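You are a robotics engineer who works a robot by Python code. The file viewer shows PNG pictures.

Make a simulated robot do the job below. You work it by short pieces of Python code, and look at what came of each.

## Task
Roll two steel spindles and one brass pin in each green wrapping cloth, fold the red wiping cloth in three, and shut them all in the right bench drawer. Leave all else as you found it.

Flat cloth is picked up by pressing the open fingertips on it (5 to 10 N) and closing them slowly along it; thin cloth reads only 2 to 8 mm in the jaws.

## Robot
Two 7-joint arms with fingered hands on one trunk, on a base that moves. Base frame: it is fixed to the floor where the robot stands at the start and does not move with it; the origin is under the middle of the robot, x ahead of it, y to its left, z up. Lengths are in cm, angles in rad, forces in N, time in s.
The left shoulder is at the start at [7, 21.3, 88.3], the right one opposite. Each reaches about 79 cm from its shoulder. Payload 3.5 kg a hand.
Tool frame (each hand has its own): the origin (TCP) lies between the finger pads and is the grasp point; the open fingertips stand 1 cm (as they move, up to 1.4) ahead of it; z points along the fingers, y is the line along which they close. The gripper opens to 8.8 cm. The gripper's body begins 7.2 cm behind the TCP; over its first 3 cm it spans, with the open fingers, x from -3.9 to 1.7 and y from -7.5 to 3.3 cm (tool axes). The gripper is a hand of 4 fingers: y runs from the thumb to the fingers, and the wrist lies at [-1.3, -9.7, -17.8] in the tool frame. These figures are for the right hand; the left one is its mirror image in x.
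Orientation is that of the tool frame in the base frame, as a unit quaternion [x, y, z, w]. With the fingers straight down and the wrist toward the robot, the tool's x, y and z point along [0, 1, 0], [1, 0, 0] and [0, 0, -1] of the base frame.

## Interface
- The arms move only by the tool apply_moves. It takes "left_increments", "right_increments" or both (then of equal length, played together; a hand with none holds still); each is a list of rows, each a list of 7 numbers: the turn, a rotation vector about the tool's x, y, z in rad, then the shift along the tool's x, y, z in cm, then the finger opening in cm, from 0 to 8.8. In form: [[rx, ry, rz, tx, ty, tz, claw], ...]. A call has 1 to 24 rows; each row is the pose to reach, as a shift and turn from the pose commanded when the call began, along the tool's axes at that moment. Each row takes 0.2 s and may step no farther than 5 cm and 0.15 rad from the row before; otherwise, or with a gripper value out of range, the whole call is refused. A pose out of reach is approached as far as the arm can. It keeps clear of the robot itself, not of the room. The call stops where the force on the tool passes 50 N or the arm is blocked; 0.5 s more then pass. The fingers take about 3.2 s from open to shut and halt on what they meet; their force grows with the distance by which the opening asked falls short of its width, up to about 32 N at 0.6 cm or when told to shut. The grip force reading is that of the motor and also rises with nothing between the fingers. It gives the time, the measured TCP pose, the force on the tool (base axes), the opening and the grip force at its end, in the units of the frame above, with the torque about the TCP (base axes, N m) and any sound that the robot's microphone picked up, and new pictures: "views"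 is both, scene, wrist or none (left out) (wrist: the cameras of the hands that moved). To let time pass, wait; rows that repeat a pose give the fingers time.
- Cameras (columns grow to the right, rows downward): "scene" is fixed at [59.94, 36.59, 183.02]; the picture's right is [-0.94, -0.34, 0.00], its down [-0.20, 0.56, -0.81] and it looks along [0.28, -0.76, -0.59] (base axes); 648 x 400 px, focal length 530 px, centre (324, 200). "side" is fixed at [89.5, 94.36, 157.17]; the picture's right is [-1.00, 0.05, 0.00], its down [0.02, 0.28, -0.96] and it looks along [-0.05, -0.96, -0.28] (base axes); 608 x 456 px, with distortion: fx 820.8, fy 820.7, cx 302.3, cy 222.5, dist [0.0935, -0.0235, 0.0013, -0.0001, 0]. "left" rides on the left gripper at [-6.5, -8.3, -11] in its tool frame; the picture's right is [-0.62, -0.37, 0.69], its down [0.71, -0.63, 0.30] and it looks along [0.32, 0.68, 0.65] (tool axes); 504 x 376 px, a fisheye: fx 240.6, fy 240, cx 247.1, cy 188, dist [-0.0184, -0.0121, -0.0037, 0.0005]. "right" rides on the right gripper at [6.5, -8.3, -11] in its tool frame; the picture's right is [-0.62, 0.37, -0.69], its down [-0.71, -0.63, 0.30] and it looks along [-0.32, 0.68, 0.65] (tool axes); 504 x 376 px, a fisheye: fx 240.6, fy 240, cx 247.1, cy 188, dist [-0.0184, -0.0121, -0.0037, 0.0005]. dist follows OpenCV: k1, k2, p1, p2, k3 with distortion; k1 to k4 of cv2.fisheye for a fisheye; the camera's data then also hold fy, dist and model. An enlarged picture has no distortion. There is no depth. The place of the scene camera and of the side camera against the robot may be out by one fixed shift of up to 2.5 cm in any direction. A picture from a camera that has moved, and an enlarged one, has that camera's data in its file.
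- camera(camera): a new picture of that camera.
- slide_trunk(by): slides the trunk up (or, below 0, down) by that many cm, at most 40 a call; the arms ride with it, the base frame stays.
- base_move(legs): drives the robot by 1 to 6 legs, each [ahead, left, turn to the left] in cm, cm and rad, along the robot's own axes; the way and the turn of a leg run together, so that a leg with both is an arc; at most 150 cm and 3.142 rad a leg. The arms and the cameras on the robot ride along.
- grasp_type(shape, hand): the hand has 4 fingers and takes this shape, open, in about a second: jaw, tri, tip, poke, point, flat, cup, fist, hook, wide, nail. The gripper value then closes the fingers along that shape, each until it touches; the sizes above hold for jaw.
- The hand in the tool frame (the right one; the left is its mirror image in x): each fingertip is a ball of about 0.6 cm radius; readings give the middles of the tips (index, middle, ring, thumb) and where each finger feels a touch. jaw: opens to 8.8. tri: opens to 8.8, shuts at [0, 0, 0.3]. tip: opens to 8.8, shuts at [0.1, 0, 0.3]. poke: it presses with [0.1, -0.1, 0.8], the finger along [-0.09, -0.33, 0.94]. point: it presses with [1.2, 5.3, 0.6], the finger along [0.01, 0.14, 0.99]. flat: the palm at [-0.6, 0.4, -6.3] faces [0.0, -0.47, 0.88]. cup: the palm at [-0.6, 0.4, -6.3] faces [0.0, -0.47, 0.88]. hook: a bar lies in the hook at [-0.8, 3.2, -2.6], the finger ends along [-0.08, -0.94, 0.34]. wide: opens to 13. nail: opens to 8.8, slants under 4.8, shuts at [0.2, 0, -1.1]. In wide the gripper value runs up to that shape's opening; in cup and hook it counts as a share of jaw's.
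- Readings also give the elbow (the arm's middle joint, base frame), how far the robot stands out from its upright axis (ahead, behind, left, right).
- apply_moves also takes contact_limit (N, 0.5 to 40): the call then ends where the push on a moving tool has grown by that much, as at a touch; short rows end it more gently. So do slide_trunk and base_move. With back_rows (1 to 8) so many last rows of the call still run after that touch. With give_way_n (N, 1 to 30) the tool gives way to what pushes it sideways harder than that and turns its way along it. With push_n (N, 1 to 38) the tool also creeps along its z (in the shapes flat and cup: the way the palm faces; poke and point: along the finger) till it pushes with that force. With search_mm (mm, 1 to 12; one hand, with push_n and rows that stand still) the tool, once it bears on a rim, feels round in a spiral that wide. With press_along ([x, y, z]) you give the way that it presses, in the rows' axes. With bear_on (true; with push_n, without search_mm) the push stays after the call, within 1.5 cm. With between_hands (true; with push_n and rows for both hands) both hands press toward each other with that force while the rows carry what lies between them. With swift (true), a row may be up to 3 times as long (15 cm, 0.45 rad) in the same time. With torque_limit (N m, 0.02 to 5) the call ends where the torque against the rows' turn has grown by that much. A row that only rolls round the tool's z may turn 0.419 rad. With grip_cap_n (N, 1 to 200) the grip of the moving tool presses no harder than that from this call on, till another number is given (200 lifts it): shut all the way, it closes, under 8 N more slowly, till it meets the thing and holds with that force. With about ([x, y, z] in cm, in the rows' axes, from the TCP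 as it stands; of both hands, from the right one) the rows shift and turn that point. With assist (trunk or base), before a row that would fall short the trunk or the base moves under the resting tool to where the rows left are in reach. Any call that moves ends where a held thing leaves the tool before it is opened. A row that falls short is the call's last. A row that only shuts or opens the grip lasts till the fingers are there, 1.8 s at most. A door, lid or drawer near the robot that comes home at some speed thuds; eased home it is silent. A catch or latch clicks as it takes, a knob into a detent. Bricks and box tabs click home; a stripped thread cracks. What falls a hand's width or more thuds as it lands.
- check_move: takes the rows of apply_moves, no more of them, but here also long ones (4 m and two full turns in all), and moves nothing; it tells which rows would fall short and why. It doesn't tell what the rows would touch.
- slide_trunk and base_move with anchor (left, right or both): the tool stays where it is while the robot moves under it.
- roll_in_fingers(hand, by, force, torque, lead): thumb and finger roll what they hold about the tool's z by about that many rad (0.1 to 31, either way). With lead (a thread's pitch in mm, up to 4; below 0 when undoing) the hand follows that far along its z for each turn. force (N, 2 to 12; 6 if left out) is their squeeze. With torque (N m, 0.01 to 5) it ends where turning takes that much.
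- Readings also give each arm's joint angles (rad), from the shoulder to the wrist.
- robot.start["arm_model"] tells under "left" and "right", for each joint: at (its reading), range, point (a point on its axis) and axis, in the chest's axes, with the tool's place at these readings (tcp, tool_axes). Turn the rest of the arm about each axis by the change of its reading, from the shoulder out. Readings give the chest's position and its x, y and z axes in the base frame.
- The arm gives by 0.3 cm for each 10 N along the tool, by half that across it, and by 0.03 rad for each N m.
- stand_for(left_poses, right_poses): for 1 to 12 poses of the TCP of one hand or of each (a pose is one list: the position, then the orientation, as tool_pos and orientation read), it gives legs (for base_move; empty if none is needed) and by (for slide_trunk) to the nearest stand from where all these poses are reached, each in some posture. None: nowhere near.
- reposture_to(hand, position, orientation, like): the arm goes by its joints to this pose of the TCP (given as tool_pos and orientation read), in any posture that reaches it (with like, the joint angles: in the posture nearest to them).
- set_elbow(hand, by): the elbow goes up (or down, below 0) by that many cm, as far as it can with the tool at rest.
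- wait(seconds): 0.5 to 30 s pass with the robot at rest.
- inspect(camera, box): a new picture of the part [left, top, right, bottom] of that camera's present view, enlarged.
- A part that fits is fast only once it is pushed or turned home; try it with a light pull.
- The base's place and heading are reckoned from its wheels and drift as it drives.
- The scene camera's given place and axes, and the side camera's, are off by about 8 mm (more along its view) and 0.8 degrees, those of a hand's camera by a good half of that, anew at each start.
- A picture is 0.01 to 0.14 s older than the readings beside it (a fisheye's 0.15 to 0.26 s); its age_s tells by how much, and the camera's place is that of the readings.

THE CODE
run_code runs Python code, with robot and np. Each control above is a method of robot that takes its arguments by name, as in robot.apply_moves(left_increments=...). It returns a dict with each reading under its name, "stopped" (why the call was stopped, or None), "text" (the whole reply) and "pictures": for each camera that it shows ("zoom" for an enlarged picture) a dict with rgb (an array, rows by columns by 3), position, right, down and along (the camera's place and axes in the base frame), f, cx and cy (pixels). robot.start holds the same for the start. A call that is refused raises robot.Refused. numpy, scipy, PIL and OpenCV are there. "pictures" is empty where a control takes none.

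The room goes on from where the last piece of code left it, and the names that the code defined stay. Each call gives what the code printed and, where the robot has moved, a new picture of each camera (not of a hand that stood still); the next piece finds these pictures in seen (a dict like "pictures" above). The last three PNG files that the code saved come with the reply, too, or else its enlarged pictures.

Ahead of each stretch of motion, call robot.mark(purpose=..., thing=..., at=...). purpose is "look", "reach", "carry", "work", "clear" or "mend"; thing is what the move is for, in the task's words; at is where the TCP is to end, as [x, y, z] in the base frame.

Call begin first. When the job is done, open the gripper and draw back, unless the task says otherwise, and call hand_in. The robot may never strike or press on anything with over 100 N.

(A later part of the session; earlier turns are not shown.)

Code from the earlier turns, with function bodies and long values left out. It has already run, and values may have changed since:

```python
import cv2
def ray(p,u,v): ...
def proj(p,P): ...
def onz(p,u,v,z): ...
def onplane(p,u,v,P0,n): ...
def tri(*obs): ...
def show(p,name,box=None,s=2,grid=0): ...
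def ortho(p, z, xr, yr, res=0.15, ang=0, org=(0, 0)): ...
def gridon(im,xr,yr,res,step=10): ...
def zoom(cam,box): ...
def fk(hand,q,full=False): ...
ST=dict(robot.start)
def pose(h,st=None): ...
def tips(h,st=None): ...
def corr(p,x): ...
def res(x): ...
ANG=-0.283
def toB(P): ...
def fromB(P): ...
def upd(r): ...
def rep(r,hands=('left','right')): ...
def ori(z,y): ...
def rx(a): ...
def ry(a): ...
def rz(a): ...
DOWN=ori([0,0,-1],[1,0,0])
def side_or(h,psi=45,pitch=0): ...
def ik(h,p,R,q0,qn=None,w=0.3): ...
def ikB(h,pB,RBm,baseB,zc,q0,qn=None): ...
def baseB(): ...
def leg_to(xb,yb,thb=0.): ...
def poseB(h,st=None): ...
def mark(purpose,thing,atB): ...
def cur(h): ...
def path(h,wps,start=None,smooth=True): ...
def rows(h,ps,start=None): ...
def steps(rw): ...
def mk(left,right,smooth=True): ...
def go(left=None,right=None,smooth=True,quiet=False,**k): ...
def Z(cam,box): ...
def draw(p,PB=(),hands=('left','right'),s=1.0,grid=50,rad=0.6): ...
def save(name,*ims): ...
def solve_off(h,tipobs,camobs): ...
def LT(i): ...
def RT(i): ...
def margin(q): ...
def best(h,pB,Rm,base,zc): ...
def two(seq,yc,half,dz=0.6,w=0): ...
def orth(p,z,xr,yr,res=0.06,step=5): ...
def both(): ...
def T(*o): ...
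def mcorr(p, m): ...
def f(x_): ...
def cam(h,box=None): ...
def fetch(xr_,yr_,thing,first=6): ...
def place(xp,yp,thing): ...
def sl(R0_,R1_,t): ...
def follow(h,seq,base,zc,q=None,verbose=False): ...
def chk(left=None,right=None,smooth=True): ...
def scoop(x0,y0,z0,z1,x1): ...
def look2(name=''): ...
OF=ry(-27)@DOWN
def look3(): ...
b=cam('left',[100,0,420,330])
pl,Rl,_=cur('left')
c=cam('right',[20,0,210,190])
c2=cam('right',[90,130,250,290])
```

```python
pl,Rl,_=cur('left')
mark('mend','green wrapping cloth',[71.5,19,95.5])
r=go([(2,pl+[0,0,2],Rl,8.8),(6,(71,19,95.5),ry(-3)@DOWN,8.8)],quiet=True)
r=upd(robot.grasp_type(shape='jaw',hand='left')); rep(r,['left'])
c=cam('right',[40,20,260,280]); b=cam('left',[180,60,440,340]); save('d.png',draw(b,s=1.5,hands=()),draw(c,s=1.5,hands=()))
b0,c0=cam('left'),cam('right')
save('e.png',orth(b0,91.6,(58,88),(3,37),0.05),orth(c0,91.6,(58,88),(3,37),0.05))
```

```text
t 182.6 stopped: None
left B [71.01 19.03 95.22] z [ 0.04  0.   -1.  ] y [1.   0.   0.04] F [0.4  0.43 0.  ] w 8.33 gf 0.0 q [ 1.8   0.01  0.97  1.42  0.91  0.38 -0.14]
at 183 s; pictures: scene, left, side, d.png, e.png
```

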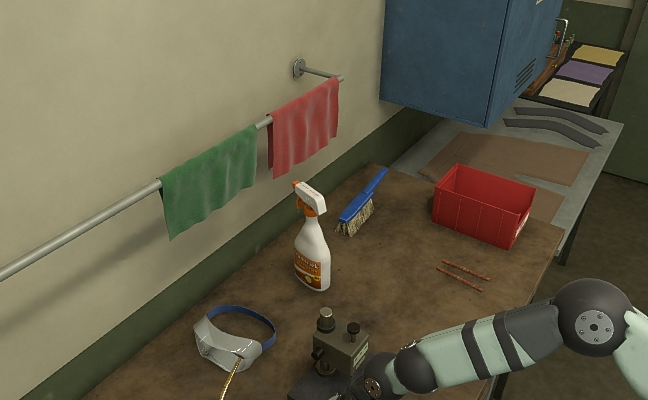

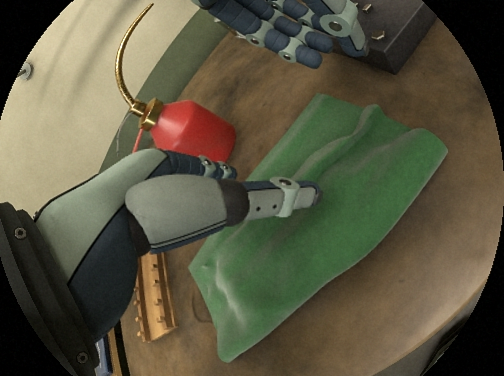

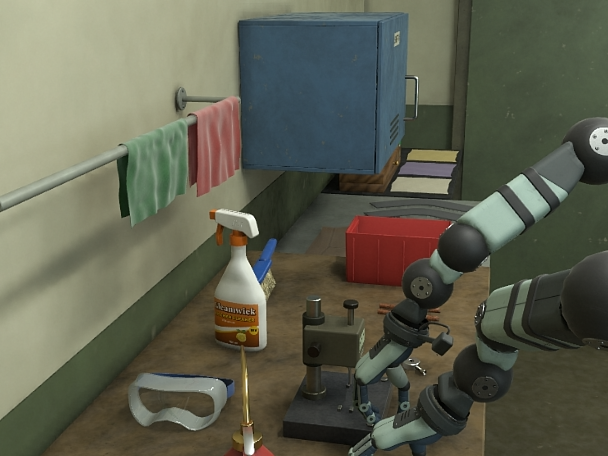

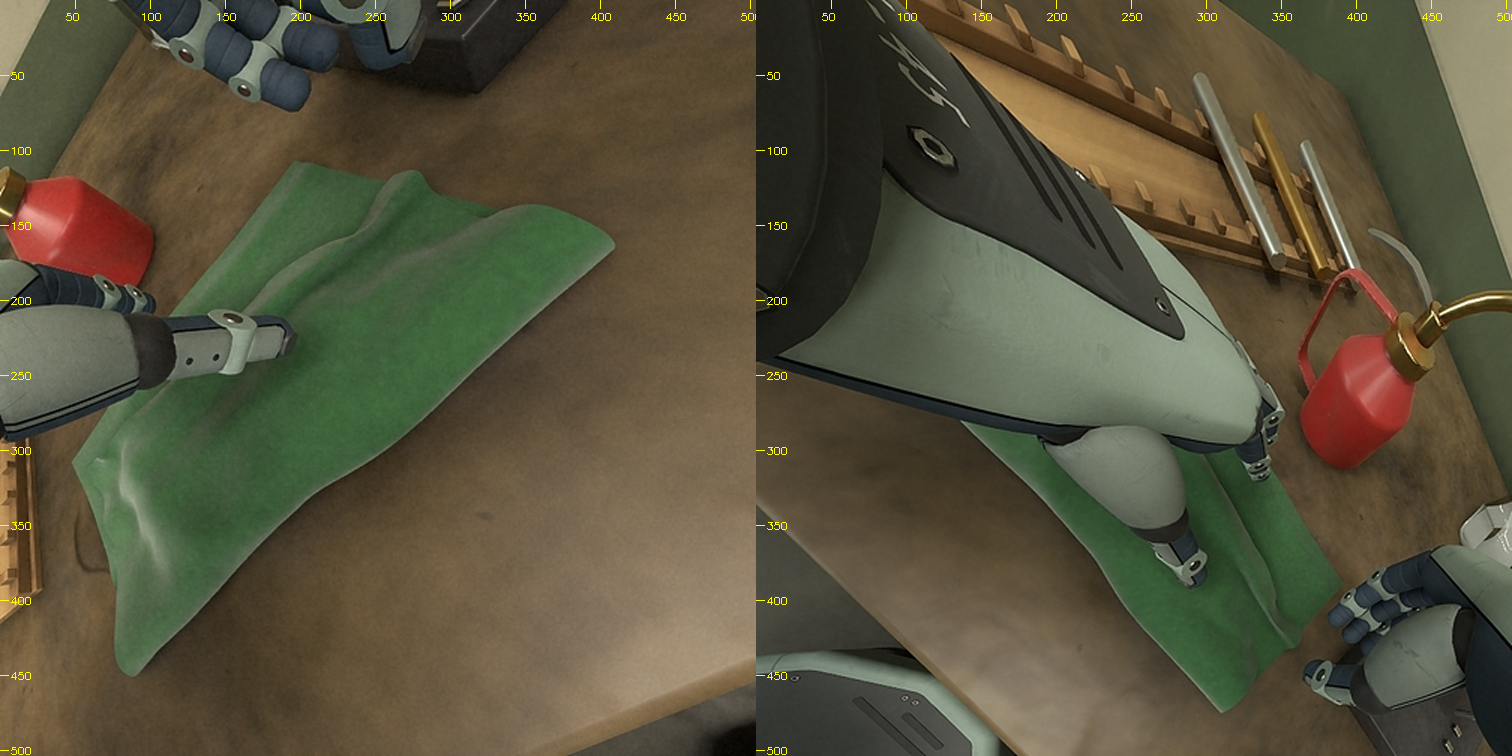

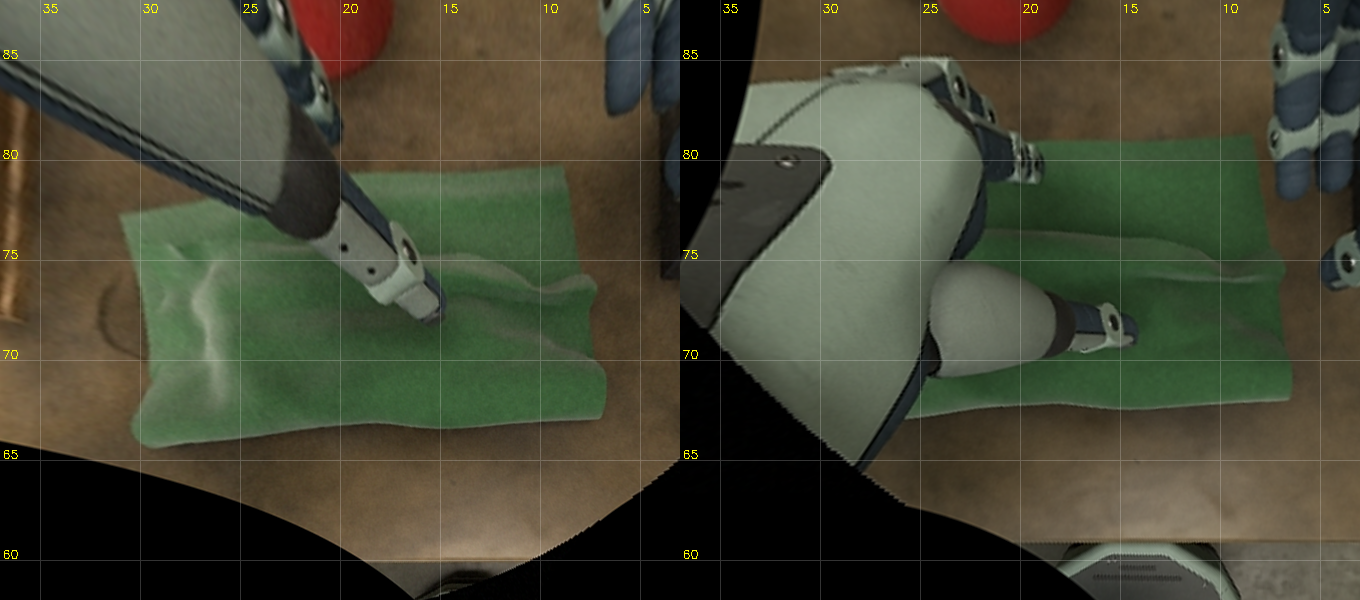

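```python
print(ST['left_fingertips'])
r=upd(robot.wait(seconds=1)); print(ST['left_fingertips'],ST['left_grip_width'],ST['left_shape'])
b=cam('left',[270,80,420,230]); b2=cam('left',[180,200,310,340]); save('d.png',draw(b,s=1.5,hands=()),draw(b2,s=1.5,hands=()))
save('f.png',draw(Z('side',[280,400,440,456]),s=1.5,hands=()))
```

```text
[[-0.59, 4.75, 0.26], [0.92, 5.24, 0.44], [2.34, 5.67, -0.24], [-0.65, -4.35, 0.28]]
[[-0.52, 4.76, 0.27], [0.85, 4.93, 0.37], [2.35, 5.04, 0.03], [0.05, -4.97, 0.1]] 8.23 jaw
at 184 s; pictures: scene, side, d.png, f.png
```

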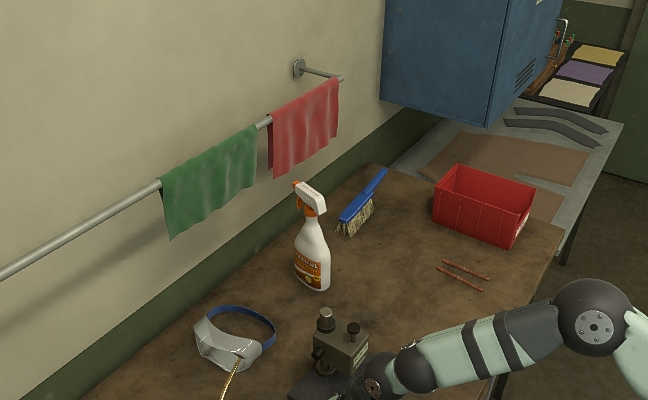

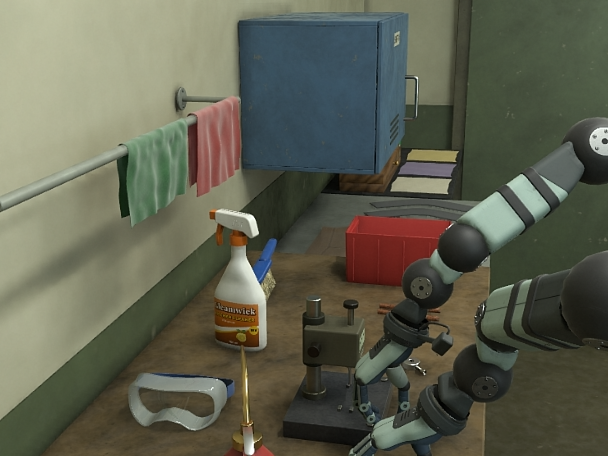

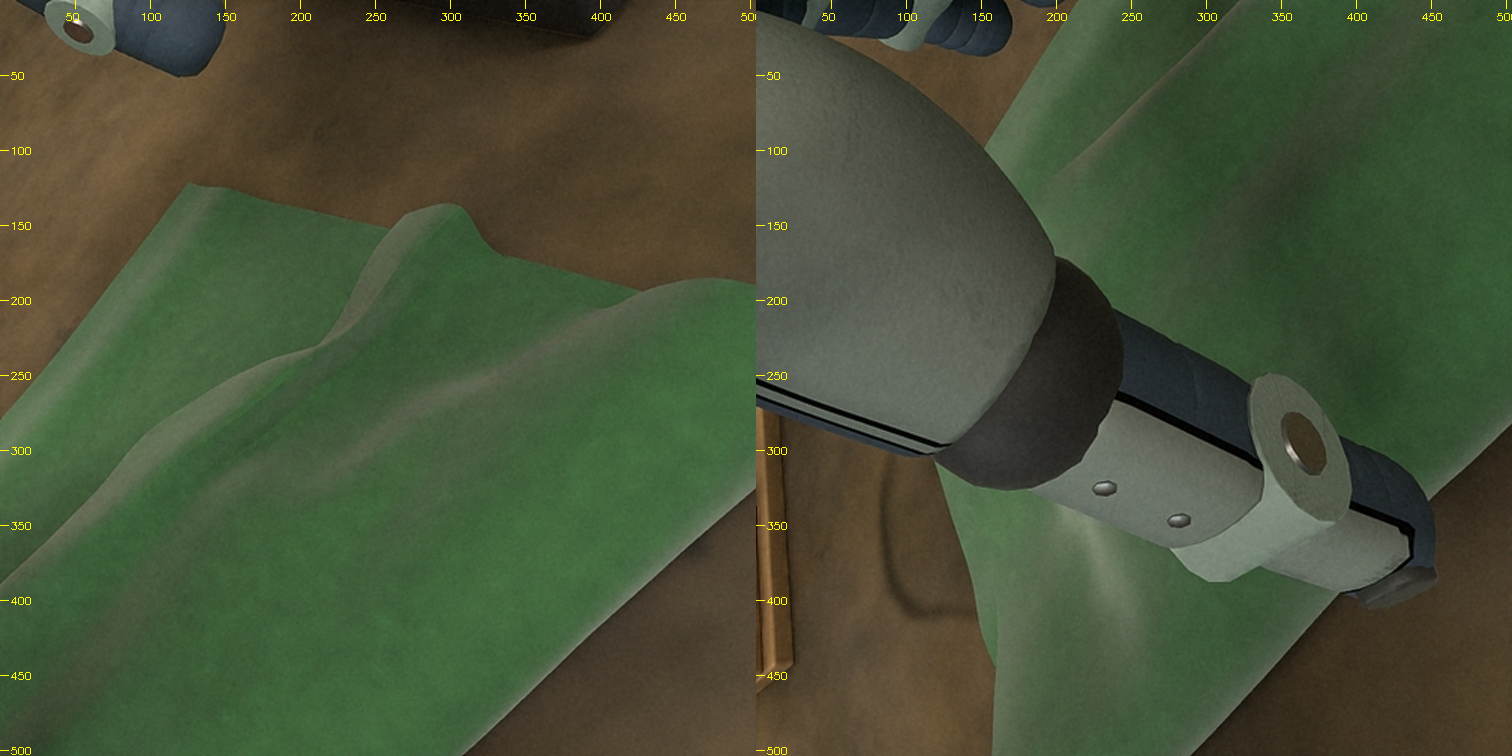

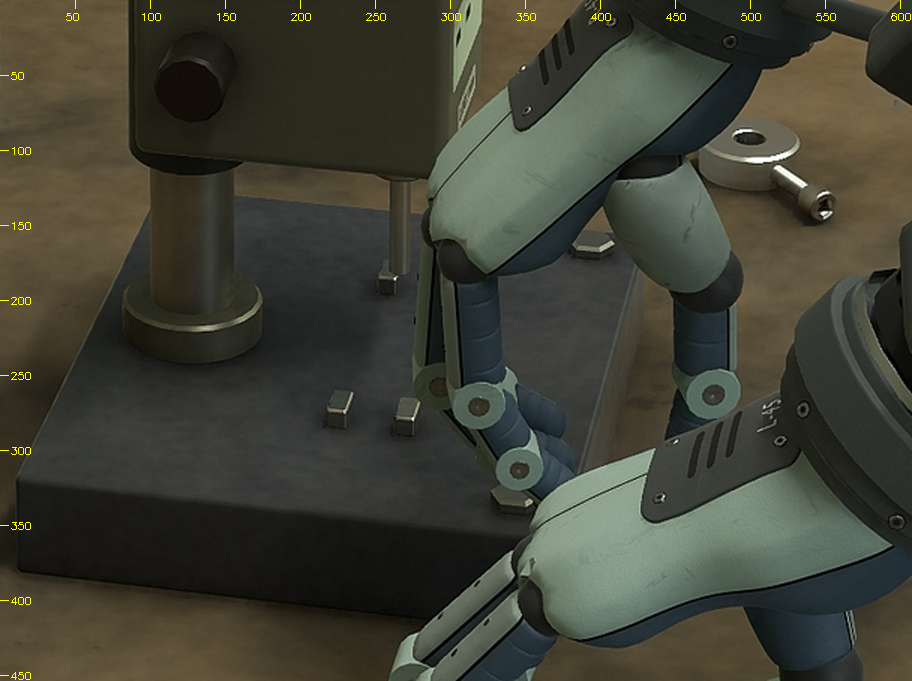

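```python
def boxfor(h,PB,pad=6):
    p=cam(h); uv=proj(p,fromB(np.array(PB))); return [max(0,uv[:,0].min()-pad),max(0,uv[:,1].min()-pad),min(504,uv[:,0].max()+pad),min(376,uv[:,1].max()+pad)]
def hp(im,s1=1.5,s2=9):
    g=im.astype(np.float32).mean(2); return cv2.GaussianBlur(g,(0,0),s1)-cv2.GaussianBlur(g,(0,0),s2)
def ncc(a,b,sg):
    G_=lambda x_:cv2.GaussianBlur(x_,(0,0),sigmaX=sg[0],sigmaY=sg[1])
    return G_(a*b)/np.sqrt(G_(a*a)*G_(b*b)+1e-6)
def shiftp(p,dB): return corr(p,np.r_[fromB(dB),0,0,0])
xr,yr=(64,83),(8,17)
cor=[(x_,y_,91) for x_ in xr for y_ in yr]
pL=cam('left',boxfor('left',cor)); pR=cam('right',boxfor('right',cor))
res_=0.03
def offs(z,x0,x1):
    A_=hp(ortho(pL,z,(x0,x1),yr,res_,ANG)); B_=hp(ortho(pR,z,(x0-1.5,x1+1.5),(yr[0]-1.5,yr[1]+1.5),res_,ANG))
    m=cv2.matchTemplate(B_,A_,cv2.TM_CCOEFF_NORMED); i,j=np.unravel_index(m.argmax(),m.shape); return 1.5-i*res_,1.5-j*res_,m.max()
print('tail',offs(90.2,77.5,80),'bench rear',offs(90,62.5,65.5),'bench far',offs(90,81.5,84))
save('d.png',ortho(pL,91.9,xr,yr,res_,ANG),ortho(pR,91.9,xr,yr,res_,ANG),np.dstack([np.clip(128+hp(ortho(pL,91.9,xr,yr,res_,ANG))*30,0,255).astype(np.uint8)]*3),np.dstack([np.clip(128+hp(ortho(pR,91.9,xr,yr,res_,ANG))*30,0,255).astype(np.uint8)]*3))
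```

```text
tail (np.float64(0.8400000000000001), np.float64(-0.3899999999999999), np.float32(0.3742225)) bench rear (np.float64(0.6900000000000001), np.float64(-0.32999999999999985), np.float32(0.40529972)) bench far (np.float64(0.6900000000000001), np.float64(-0.3899999999999999), np.float32(0.39404103))
at 184 s; pictures: d.png
```

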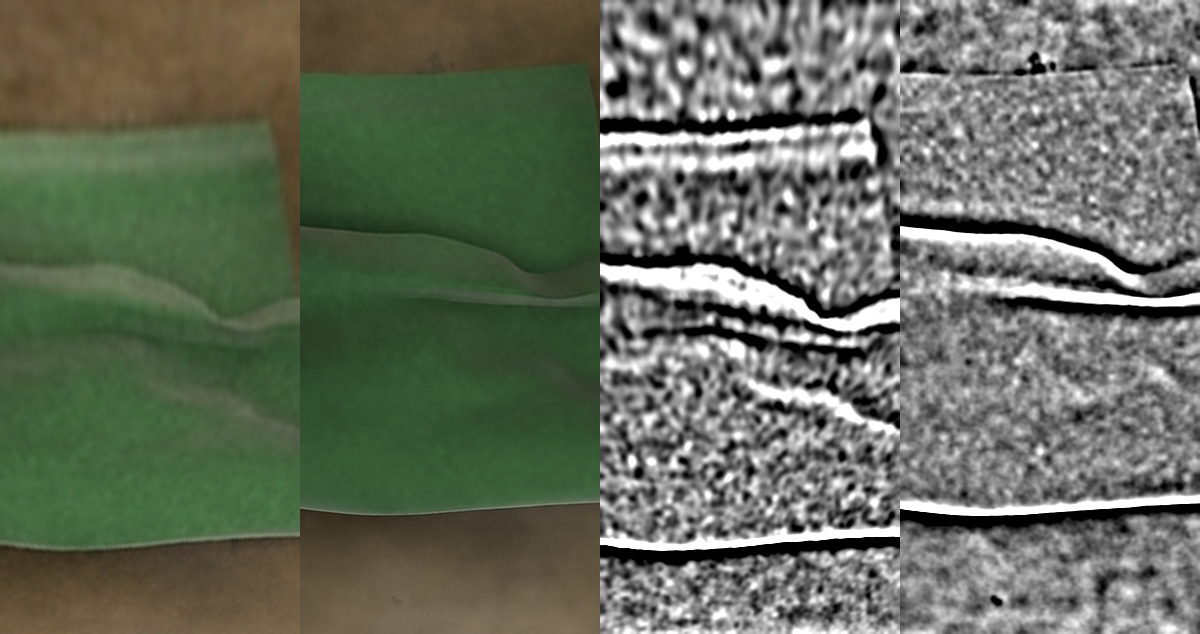

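```python
def avgcam(h,box,n=5):
    ps=[cam(h,box) for _ in range(n)]; p=dict(ps[0]); p['rgb']=np.mean([q['rgb'].astype(np.float32) for q in ps],0); return p
def heights(xr,yr,off=(0.72,-0.37,0),n=5,zs=np.arange(89.8,93.6,0.1),sg=(22,7),res_=0.03):
    cor=[(x_,y_,91) for x_ in xr for y_ in yr]
    pL=avgcam('left',boxfor('left',cor),n); pR=shiftp(avgcam('right',boxfor('right',cor),n),-np.array(off))
    def hh(im):
        g=hp(im,1.5,5); return g/np.sqrt(cv2.GaussianBlur(g*g,(0,0),5)+1e-3)
    C=np.stack([ncc(hh(ortho(pL,z,xr,yr,res_,ANG)),hh(ortho(pR,z,xr,yr,res_,ANG)),sg) for z in zs])
    return zs,C
xr,yr=(65,81),(10,17.5)
zs_,C=heights(xr,yr)
ims=[]
for yy in(16,14.3,11.5):
    j=int((yr[1]-yy)/0.03); S_=C[::-1,::-1,j]
    im=cv2.applyColorMap(np.clip(S_*400+40,0,255).astype(np.uint8),cv2.COLORMAP_JET)[...,::-1]
    im=cv2.resize(im,(S_.shape[1]*2,int(len(zs_)*0.1/0.015)),interpolation=cv2.INTER_LINEAR).copy()
    for x_ in range(xr[0],xr[1]): cv2.putText(im,str(x_),(int((x_-xr[0])/0.015),12),0,0.4,(255,255,255),1)
    for z in(90,91,92,93): cv2.putText(im,'-%d'%z,(0,int((zs_[-1]+.05-z)/0.015)+4),0,0.4,(255,255,255),1)
    ims.append(im)
save('d.png',np.vstack(ims))
```

```text
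at 184 s; pictures: d.png
```

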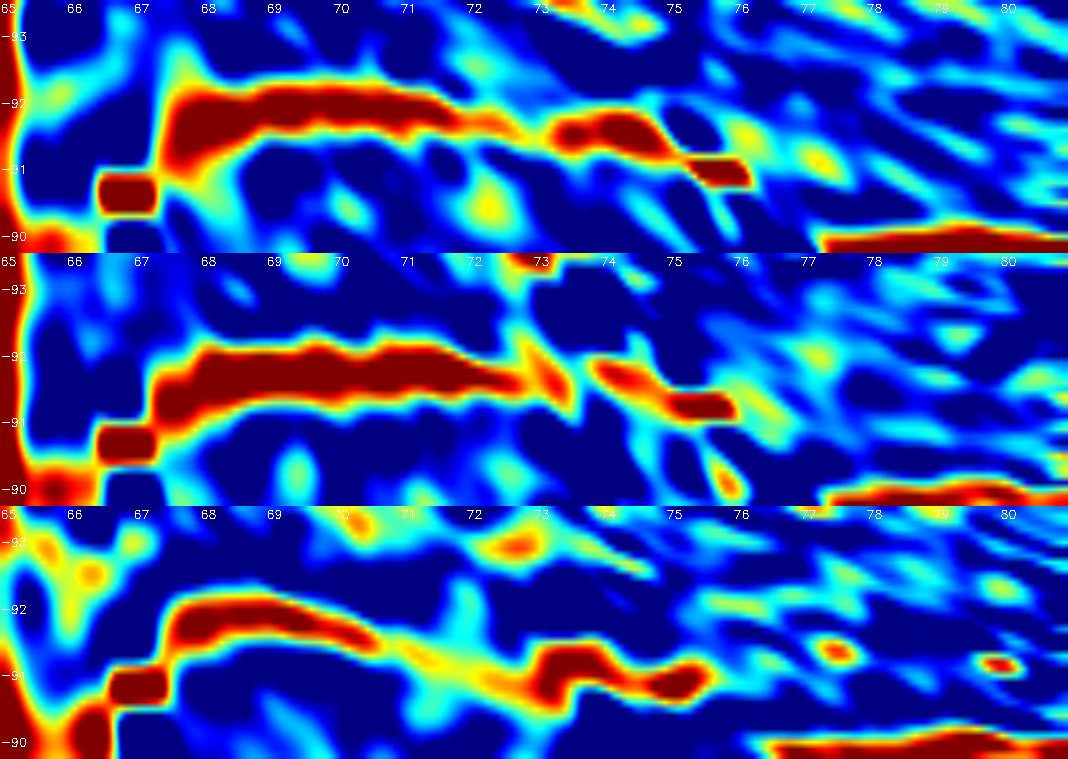

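```python
mark('mend','green wrapping cloth',[67.5,19,91.1])
r=go([(3,(71.0,19,92.8),DOWN,8.8),(5,(70.85,19,91.12),DOWN,8.8)],contact_limit=4)
if not r['stopped']:
    r=go([(8,(67.5,19,91.12),DOWN,8.8)],smooth=False,contact_limit=6)
def look4():
    c=cam('right',[40,40,260,300]); b=cam('left',[180,60,440,340]); save('d.png',draw(b,s=1.5,hands=()),draw(c,s=1.5,hands=()))
    save('e.png',orth(cam('left'),91.2,(58,88),(3,37),0.05),orth(shiftp(cam('right'),(-0.72,0.37,0)),91.2,(58,88),(3,37),0.05))
look4()
```

```text
t 185.8 stopped: None
left B [70.91 19.07 91.12] z [ 0.01 -0.   -1.  ] y [1.   0.   0.01] F [0.48 0.14 0.  ] w 8.23 gf 0.1 q [ 1.7  -0.01  0.94  1.33  0.86  0.38 -0.19]
t 187.9 stopped: None
left B [67.5  19.01 91.18] z [ 0.  0. -1.] y [ 1. -0.  0.] F [1.24 0.05 0.4 ] w 8.23 gf 0.1 q [ 1.72  0.01  0.96  1.5   0.92  0.45 -0.08]
at 188 s; pictures: scene, left, side, d.png, e.png
```

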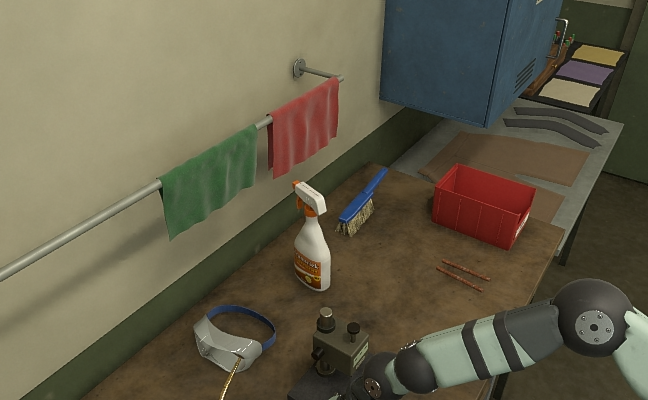

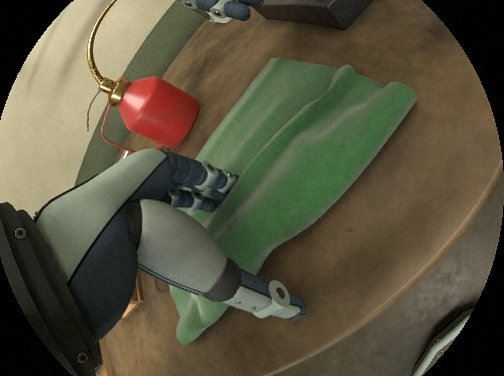

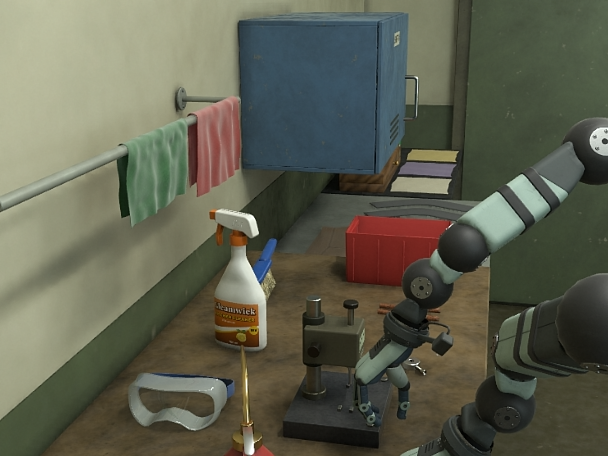

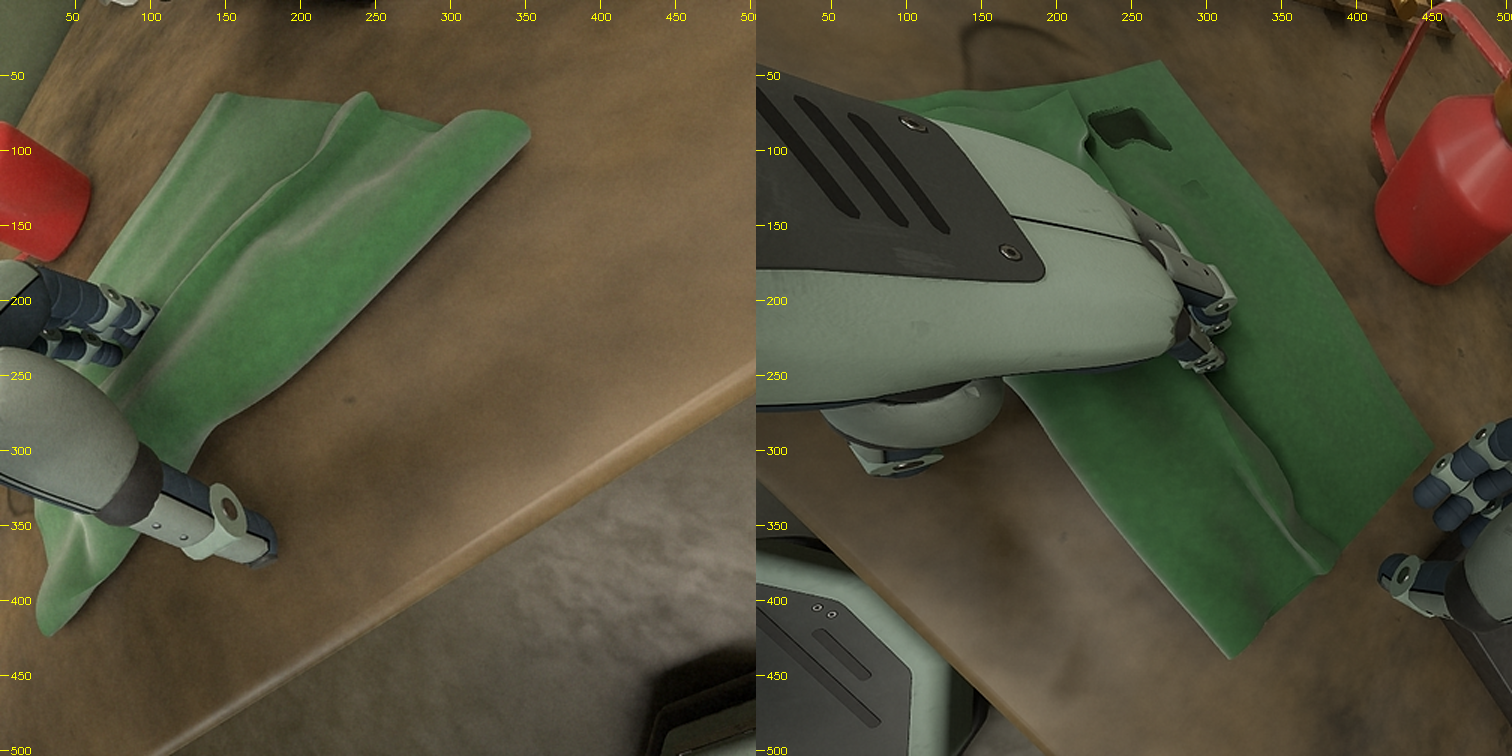

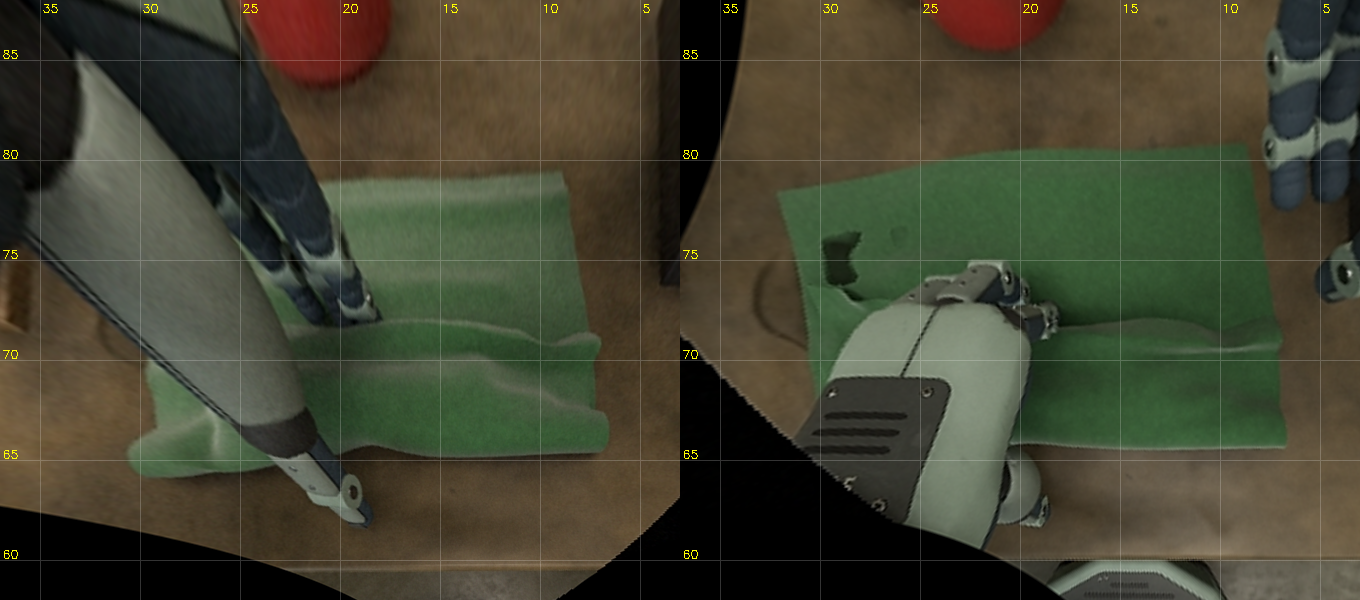

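```python
mark('mend','green wrapping cloth',[64.8,19,91.1])
r=go([(7,(64.8,19,91.12),DOWN,8.8)],smooth=False,contact_limit=5)
look4()
def prof(xr,yr,ys,name='f.png',**k):
    zs_,C=heights(xr,yr,**k); ims=[]
    for yy in ys:
        j=int((yr[1]-yy)/0.03); S_=C[::-1,::-1,j]
        im=cv2.applyColorMap(np.clip(S_*400+40,0,255).astype(np.uint8),cv2.COLORMAP_JET)[...,::-1]
        im=cv2.resize(im,(S_.shape[1]*2,int(len(zs_)*0.1/0.015)),interpolation=cv2.INTER_LINEAR).copy()
        for x_ in range(int(xr[0]),int(xr[1])): cv2.putText(im,str(x_),(int((x_-xr[0])/0.015),12),0,0.4,(255,255,255),1)
        for z in(90,91,92,93): cv2.putText(im,'-%d'%z,(0,int((zs_[-1]+.05-z)/0.015)+4),0,0.4,(255,255,255),1)
        ims.append(im)
    save(name,np.vstack(ims))
prof((61,75),(10,17.5),(16,14.3))
```

```text
t 189.8 stopped: None
left B [64.87 18.97 91.1 ] z [ 0.  0. -1.] y [ 1. -0.  0.] F [ 2.4  -0.03  0.5 ] w 8.09 gf 0.0 q [1.74 0.02 0.97 1.61 0.98 0.51 0.02]
at 194 s; pictures: scene, left, side, d.png, e.png, f.png
```

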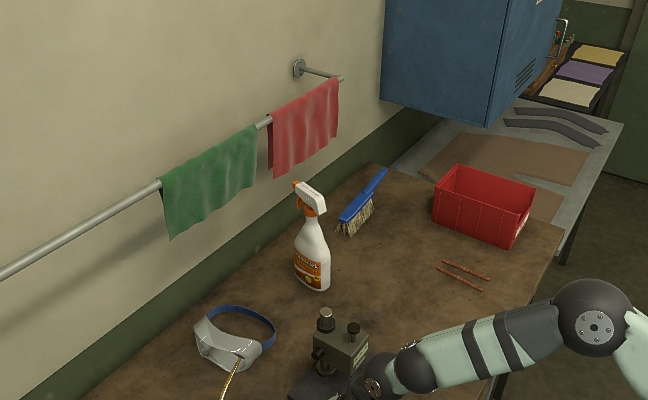

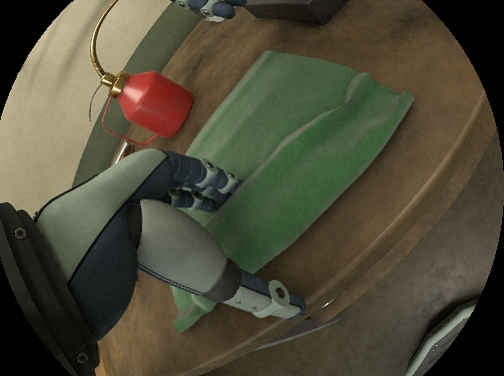

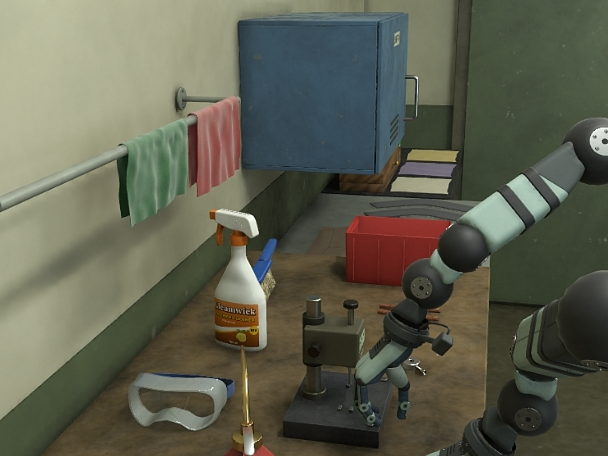

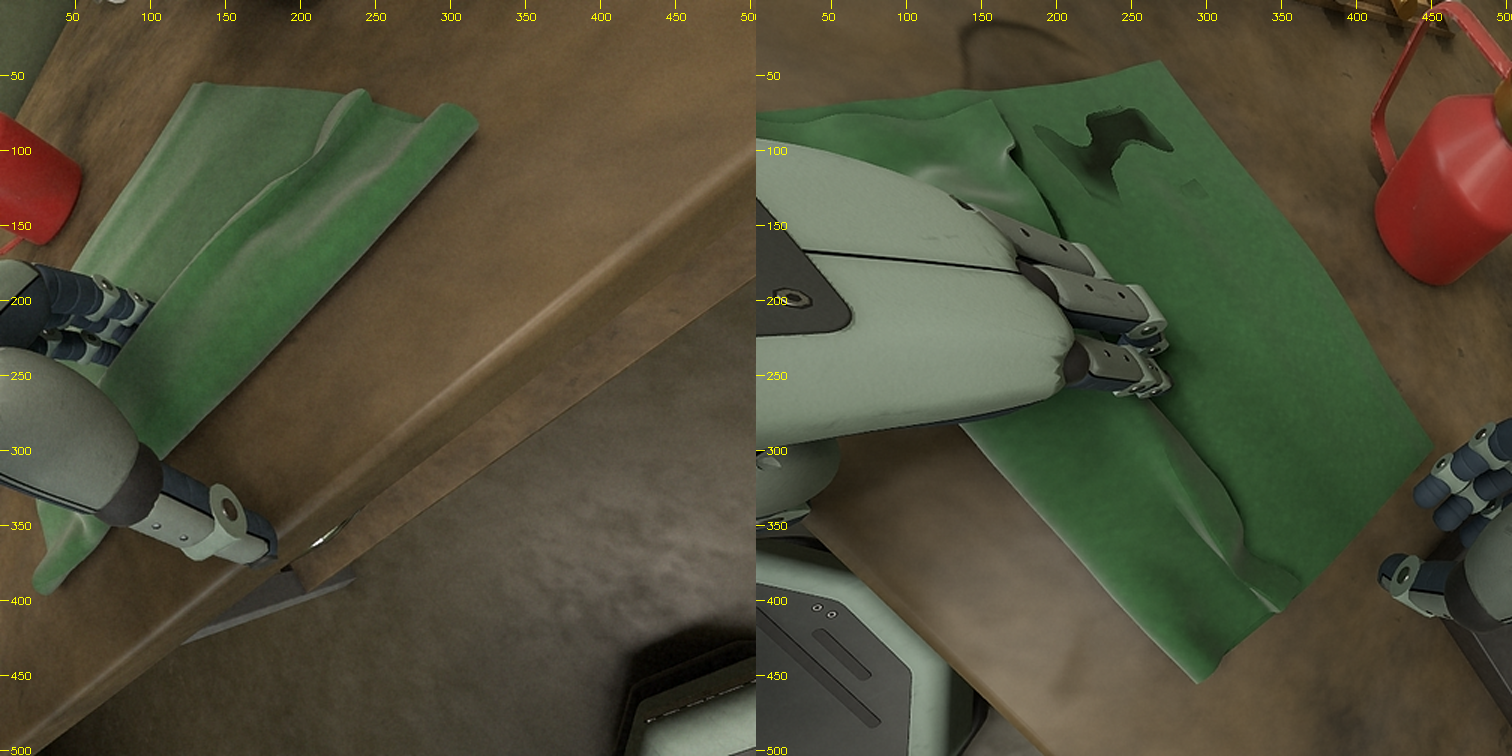

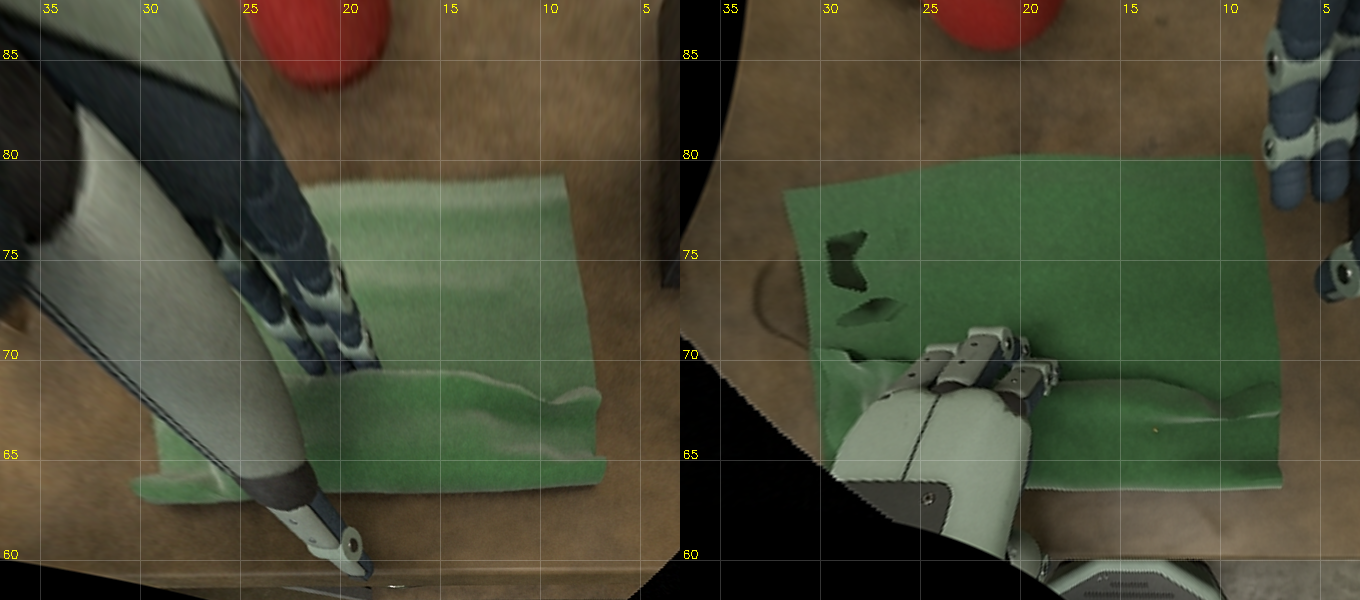

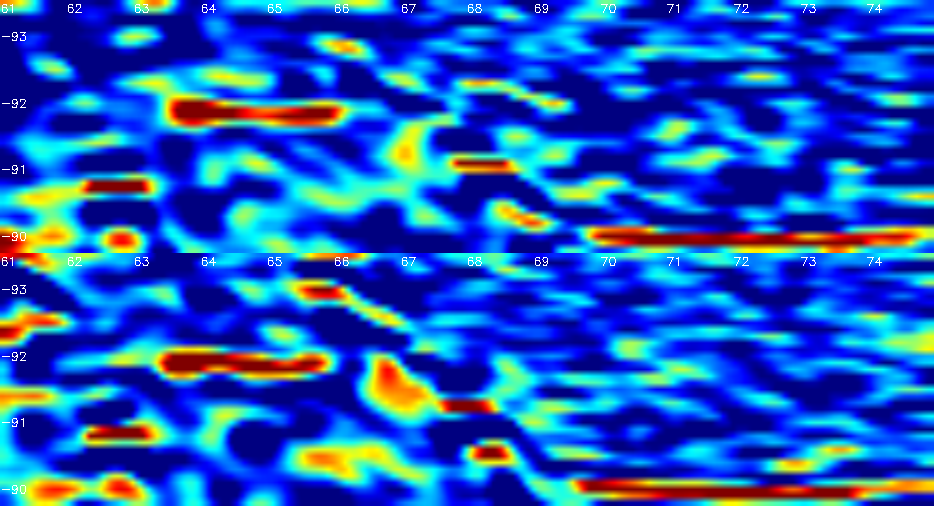

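```python
look4()
c=cam('right',[70,120,200,280]); save('f.png',draw(c,s=2,hands=()))
```

```text
at 194 s; pictures: d.png, e.png, f.png
```

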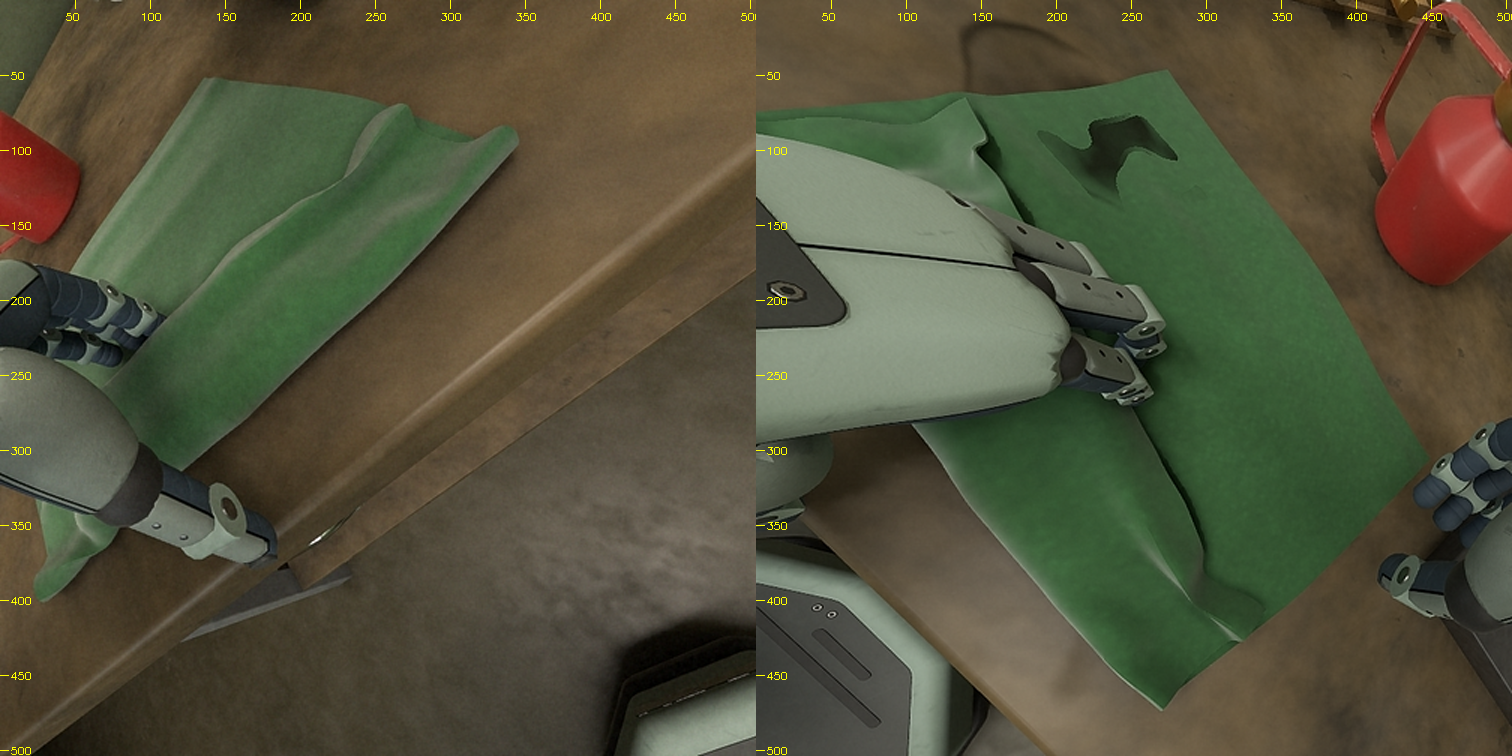

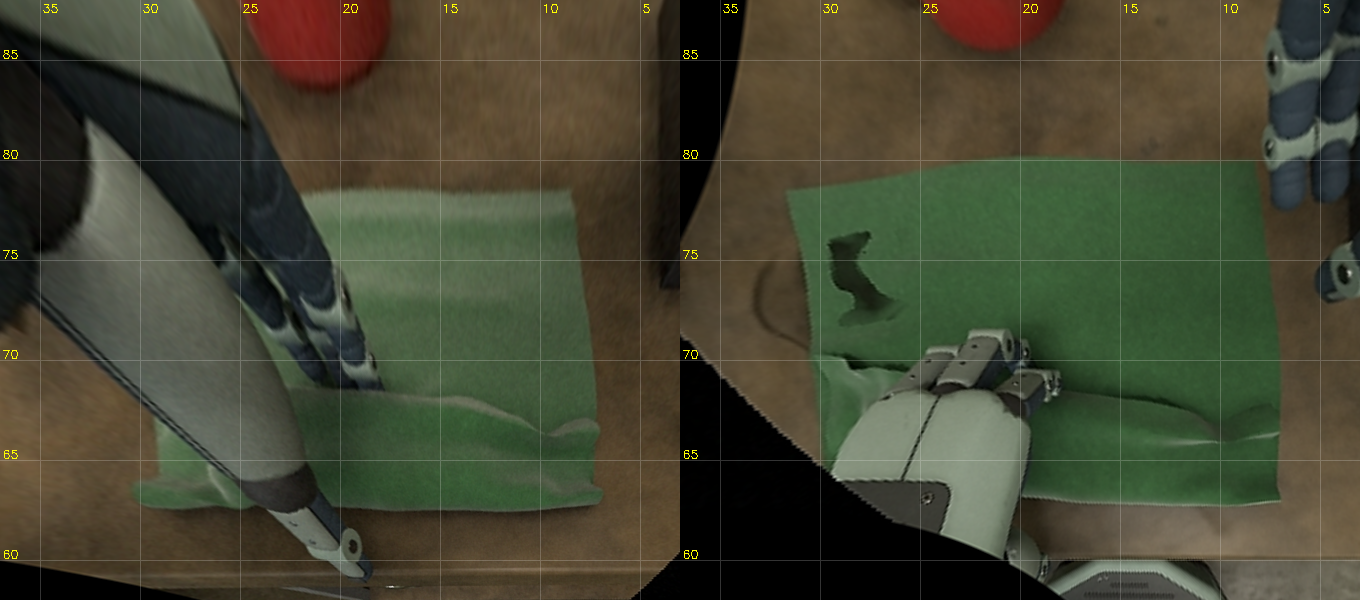

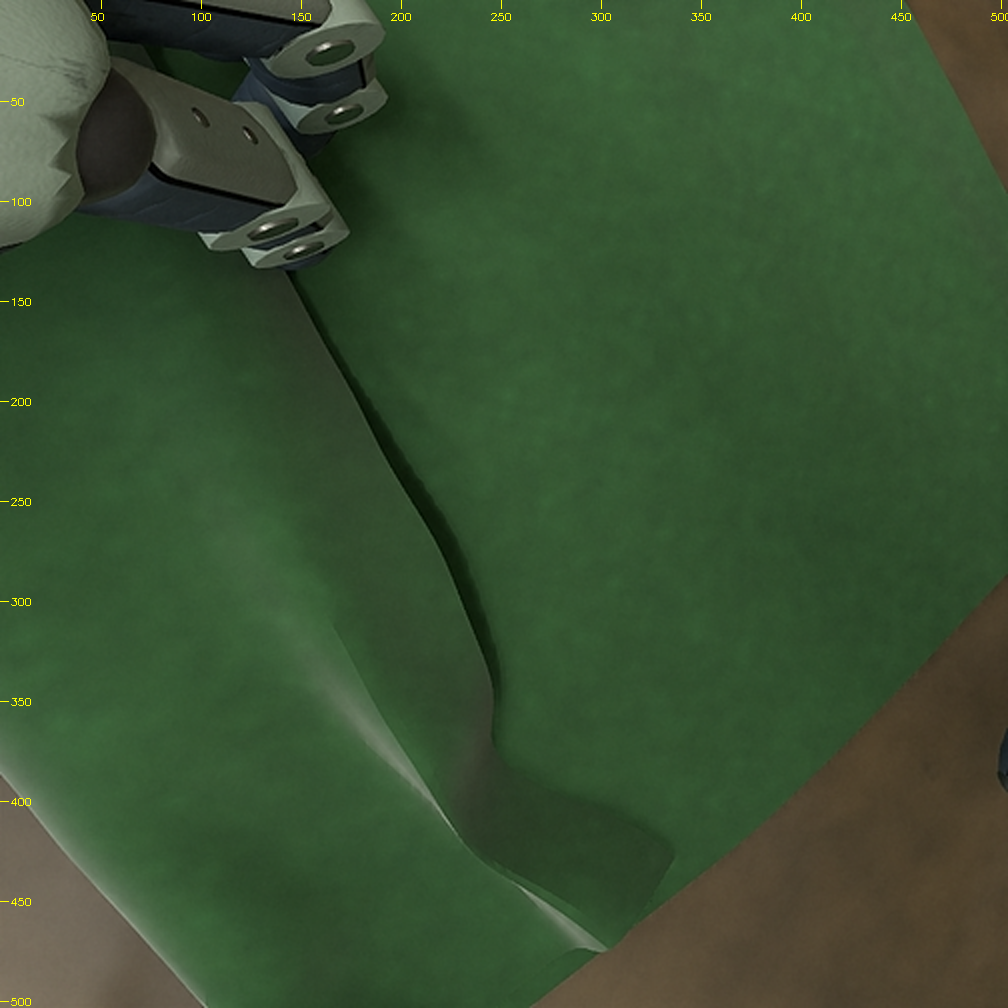

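```python
def FT(F,T_,y,yaw=0):
    F=np.array(F,float);T_=np.array(T_,float); d=F-T_; L=np.linalg.norm(d); pitch=np.degrees(np.arctan2(-d[1],d[0]))
    R=rz(yaw)@ry(pitch)@DOWN; m=(F+T_)/2
    return np.array([m[0],y,m[1]])-0.25*R[:,2],R,float(np.clip(L-1.25,0,8.8))
def FTpath(seq,y,yaw=0):
    out=[]; F0,T0=[np.array(v,float) for v in seq[0][1:]]
    for n,F,T_ in seq[1:]:
        for k in range(1,n+1):
            out.append((1,)+FT(F0+(np.array(F)-F0)*k/n,T0+(np.array(T_)-T0)*k/n,y,yaw))
        F0,T0=np.array(F,float),np.array(T_,float)
    return out
print(toB(tips('left')))
Lw=FTpath([(0,(69.7,90.85),(59.9,91.0)),(4,(69.7,90.9),(61.7,93.1)),(3,(69.7,90.88),(63.3,92.7)),(2,(69.7,90.85),(63.45,92.2))],19,-3)
chk(Lw,smooth=False)
mark('work','green wrapping cloth',[69.5,19,91.8])
r=go(Lw,smooth=False); print(toB(tips('left')))
look4()
```

```text
[[69.91 18.56 90.96]
 [69.89 19.95 90.8 ]
 [69.92 21.32 91.07]
 [59.9  19.02 91.  ]]
{'left_increments': (9, (0.38, 0.088))} ['every row is in reach']
t 195.8 stopped: None
left B [66.48 18.98 91.76] z [-0.22  0.01 -0.98] y [ 0.97 -0.06 -0.22] F [-0.24  0.45  0.2 ] w 5.17 gf 0.0 q [ 1.75  0.01  0.98  1.38  0.92  0.14 -0.23]
[[69.57 18.3  90.76]
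 [69.58 19.69 90.76]
 [69.9  21.04 91.06]
 [63.21 19.15 92.15]]
at 196 s; pictures: scene, left, side, d.png, e.png
```

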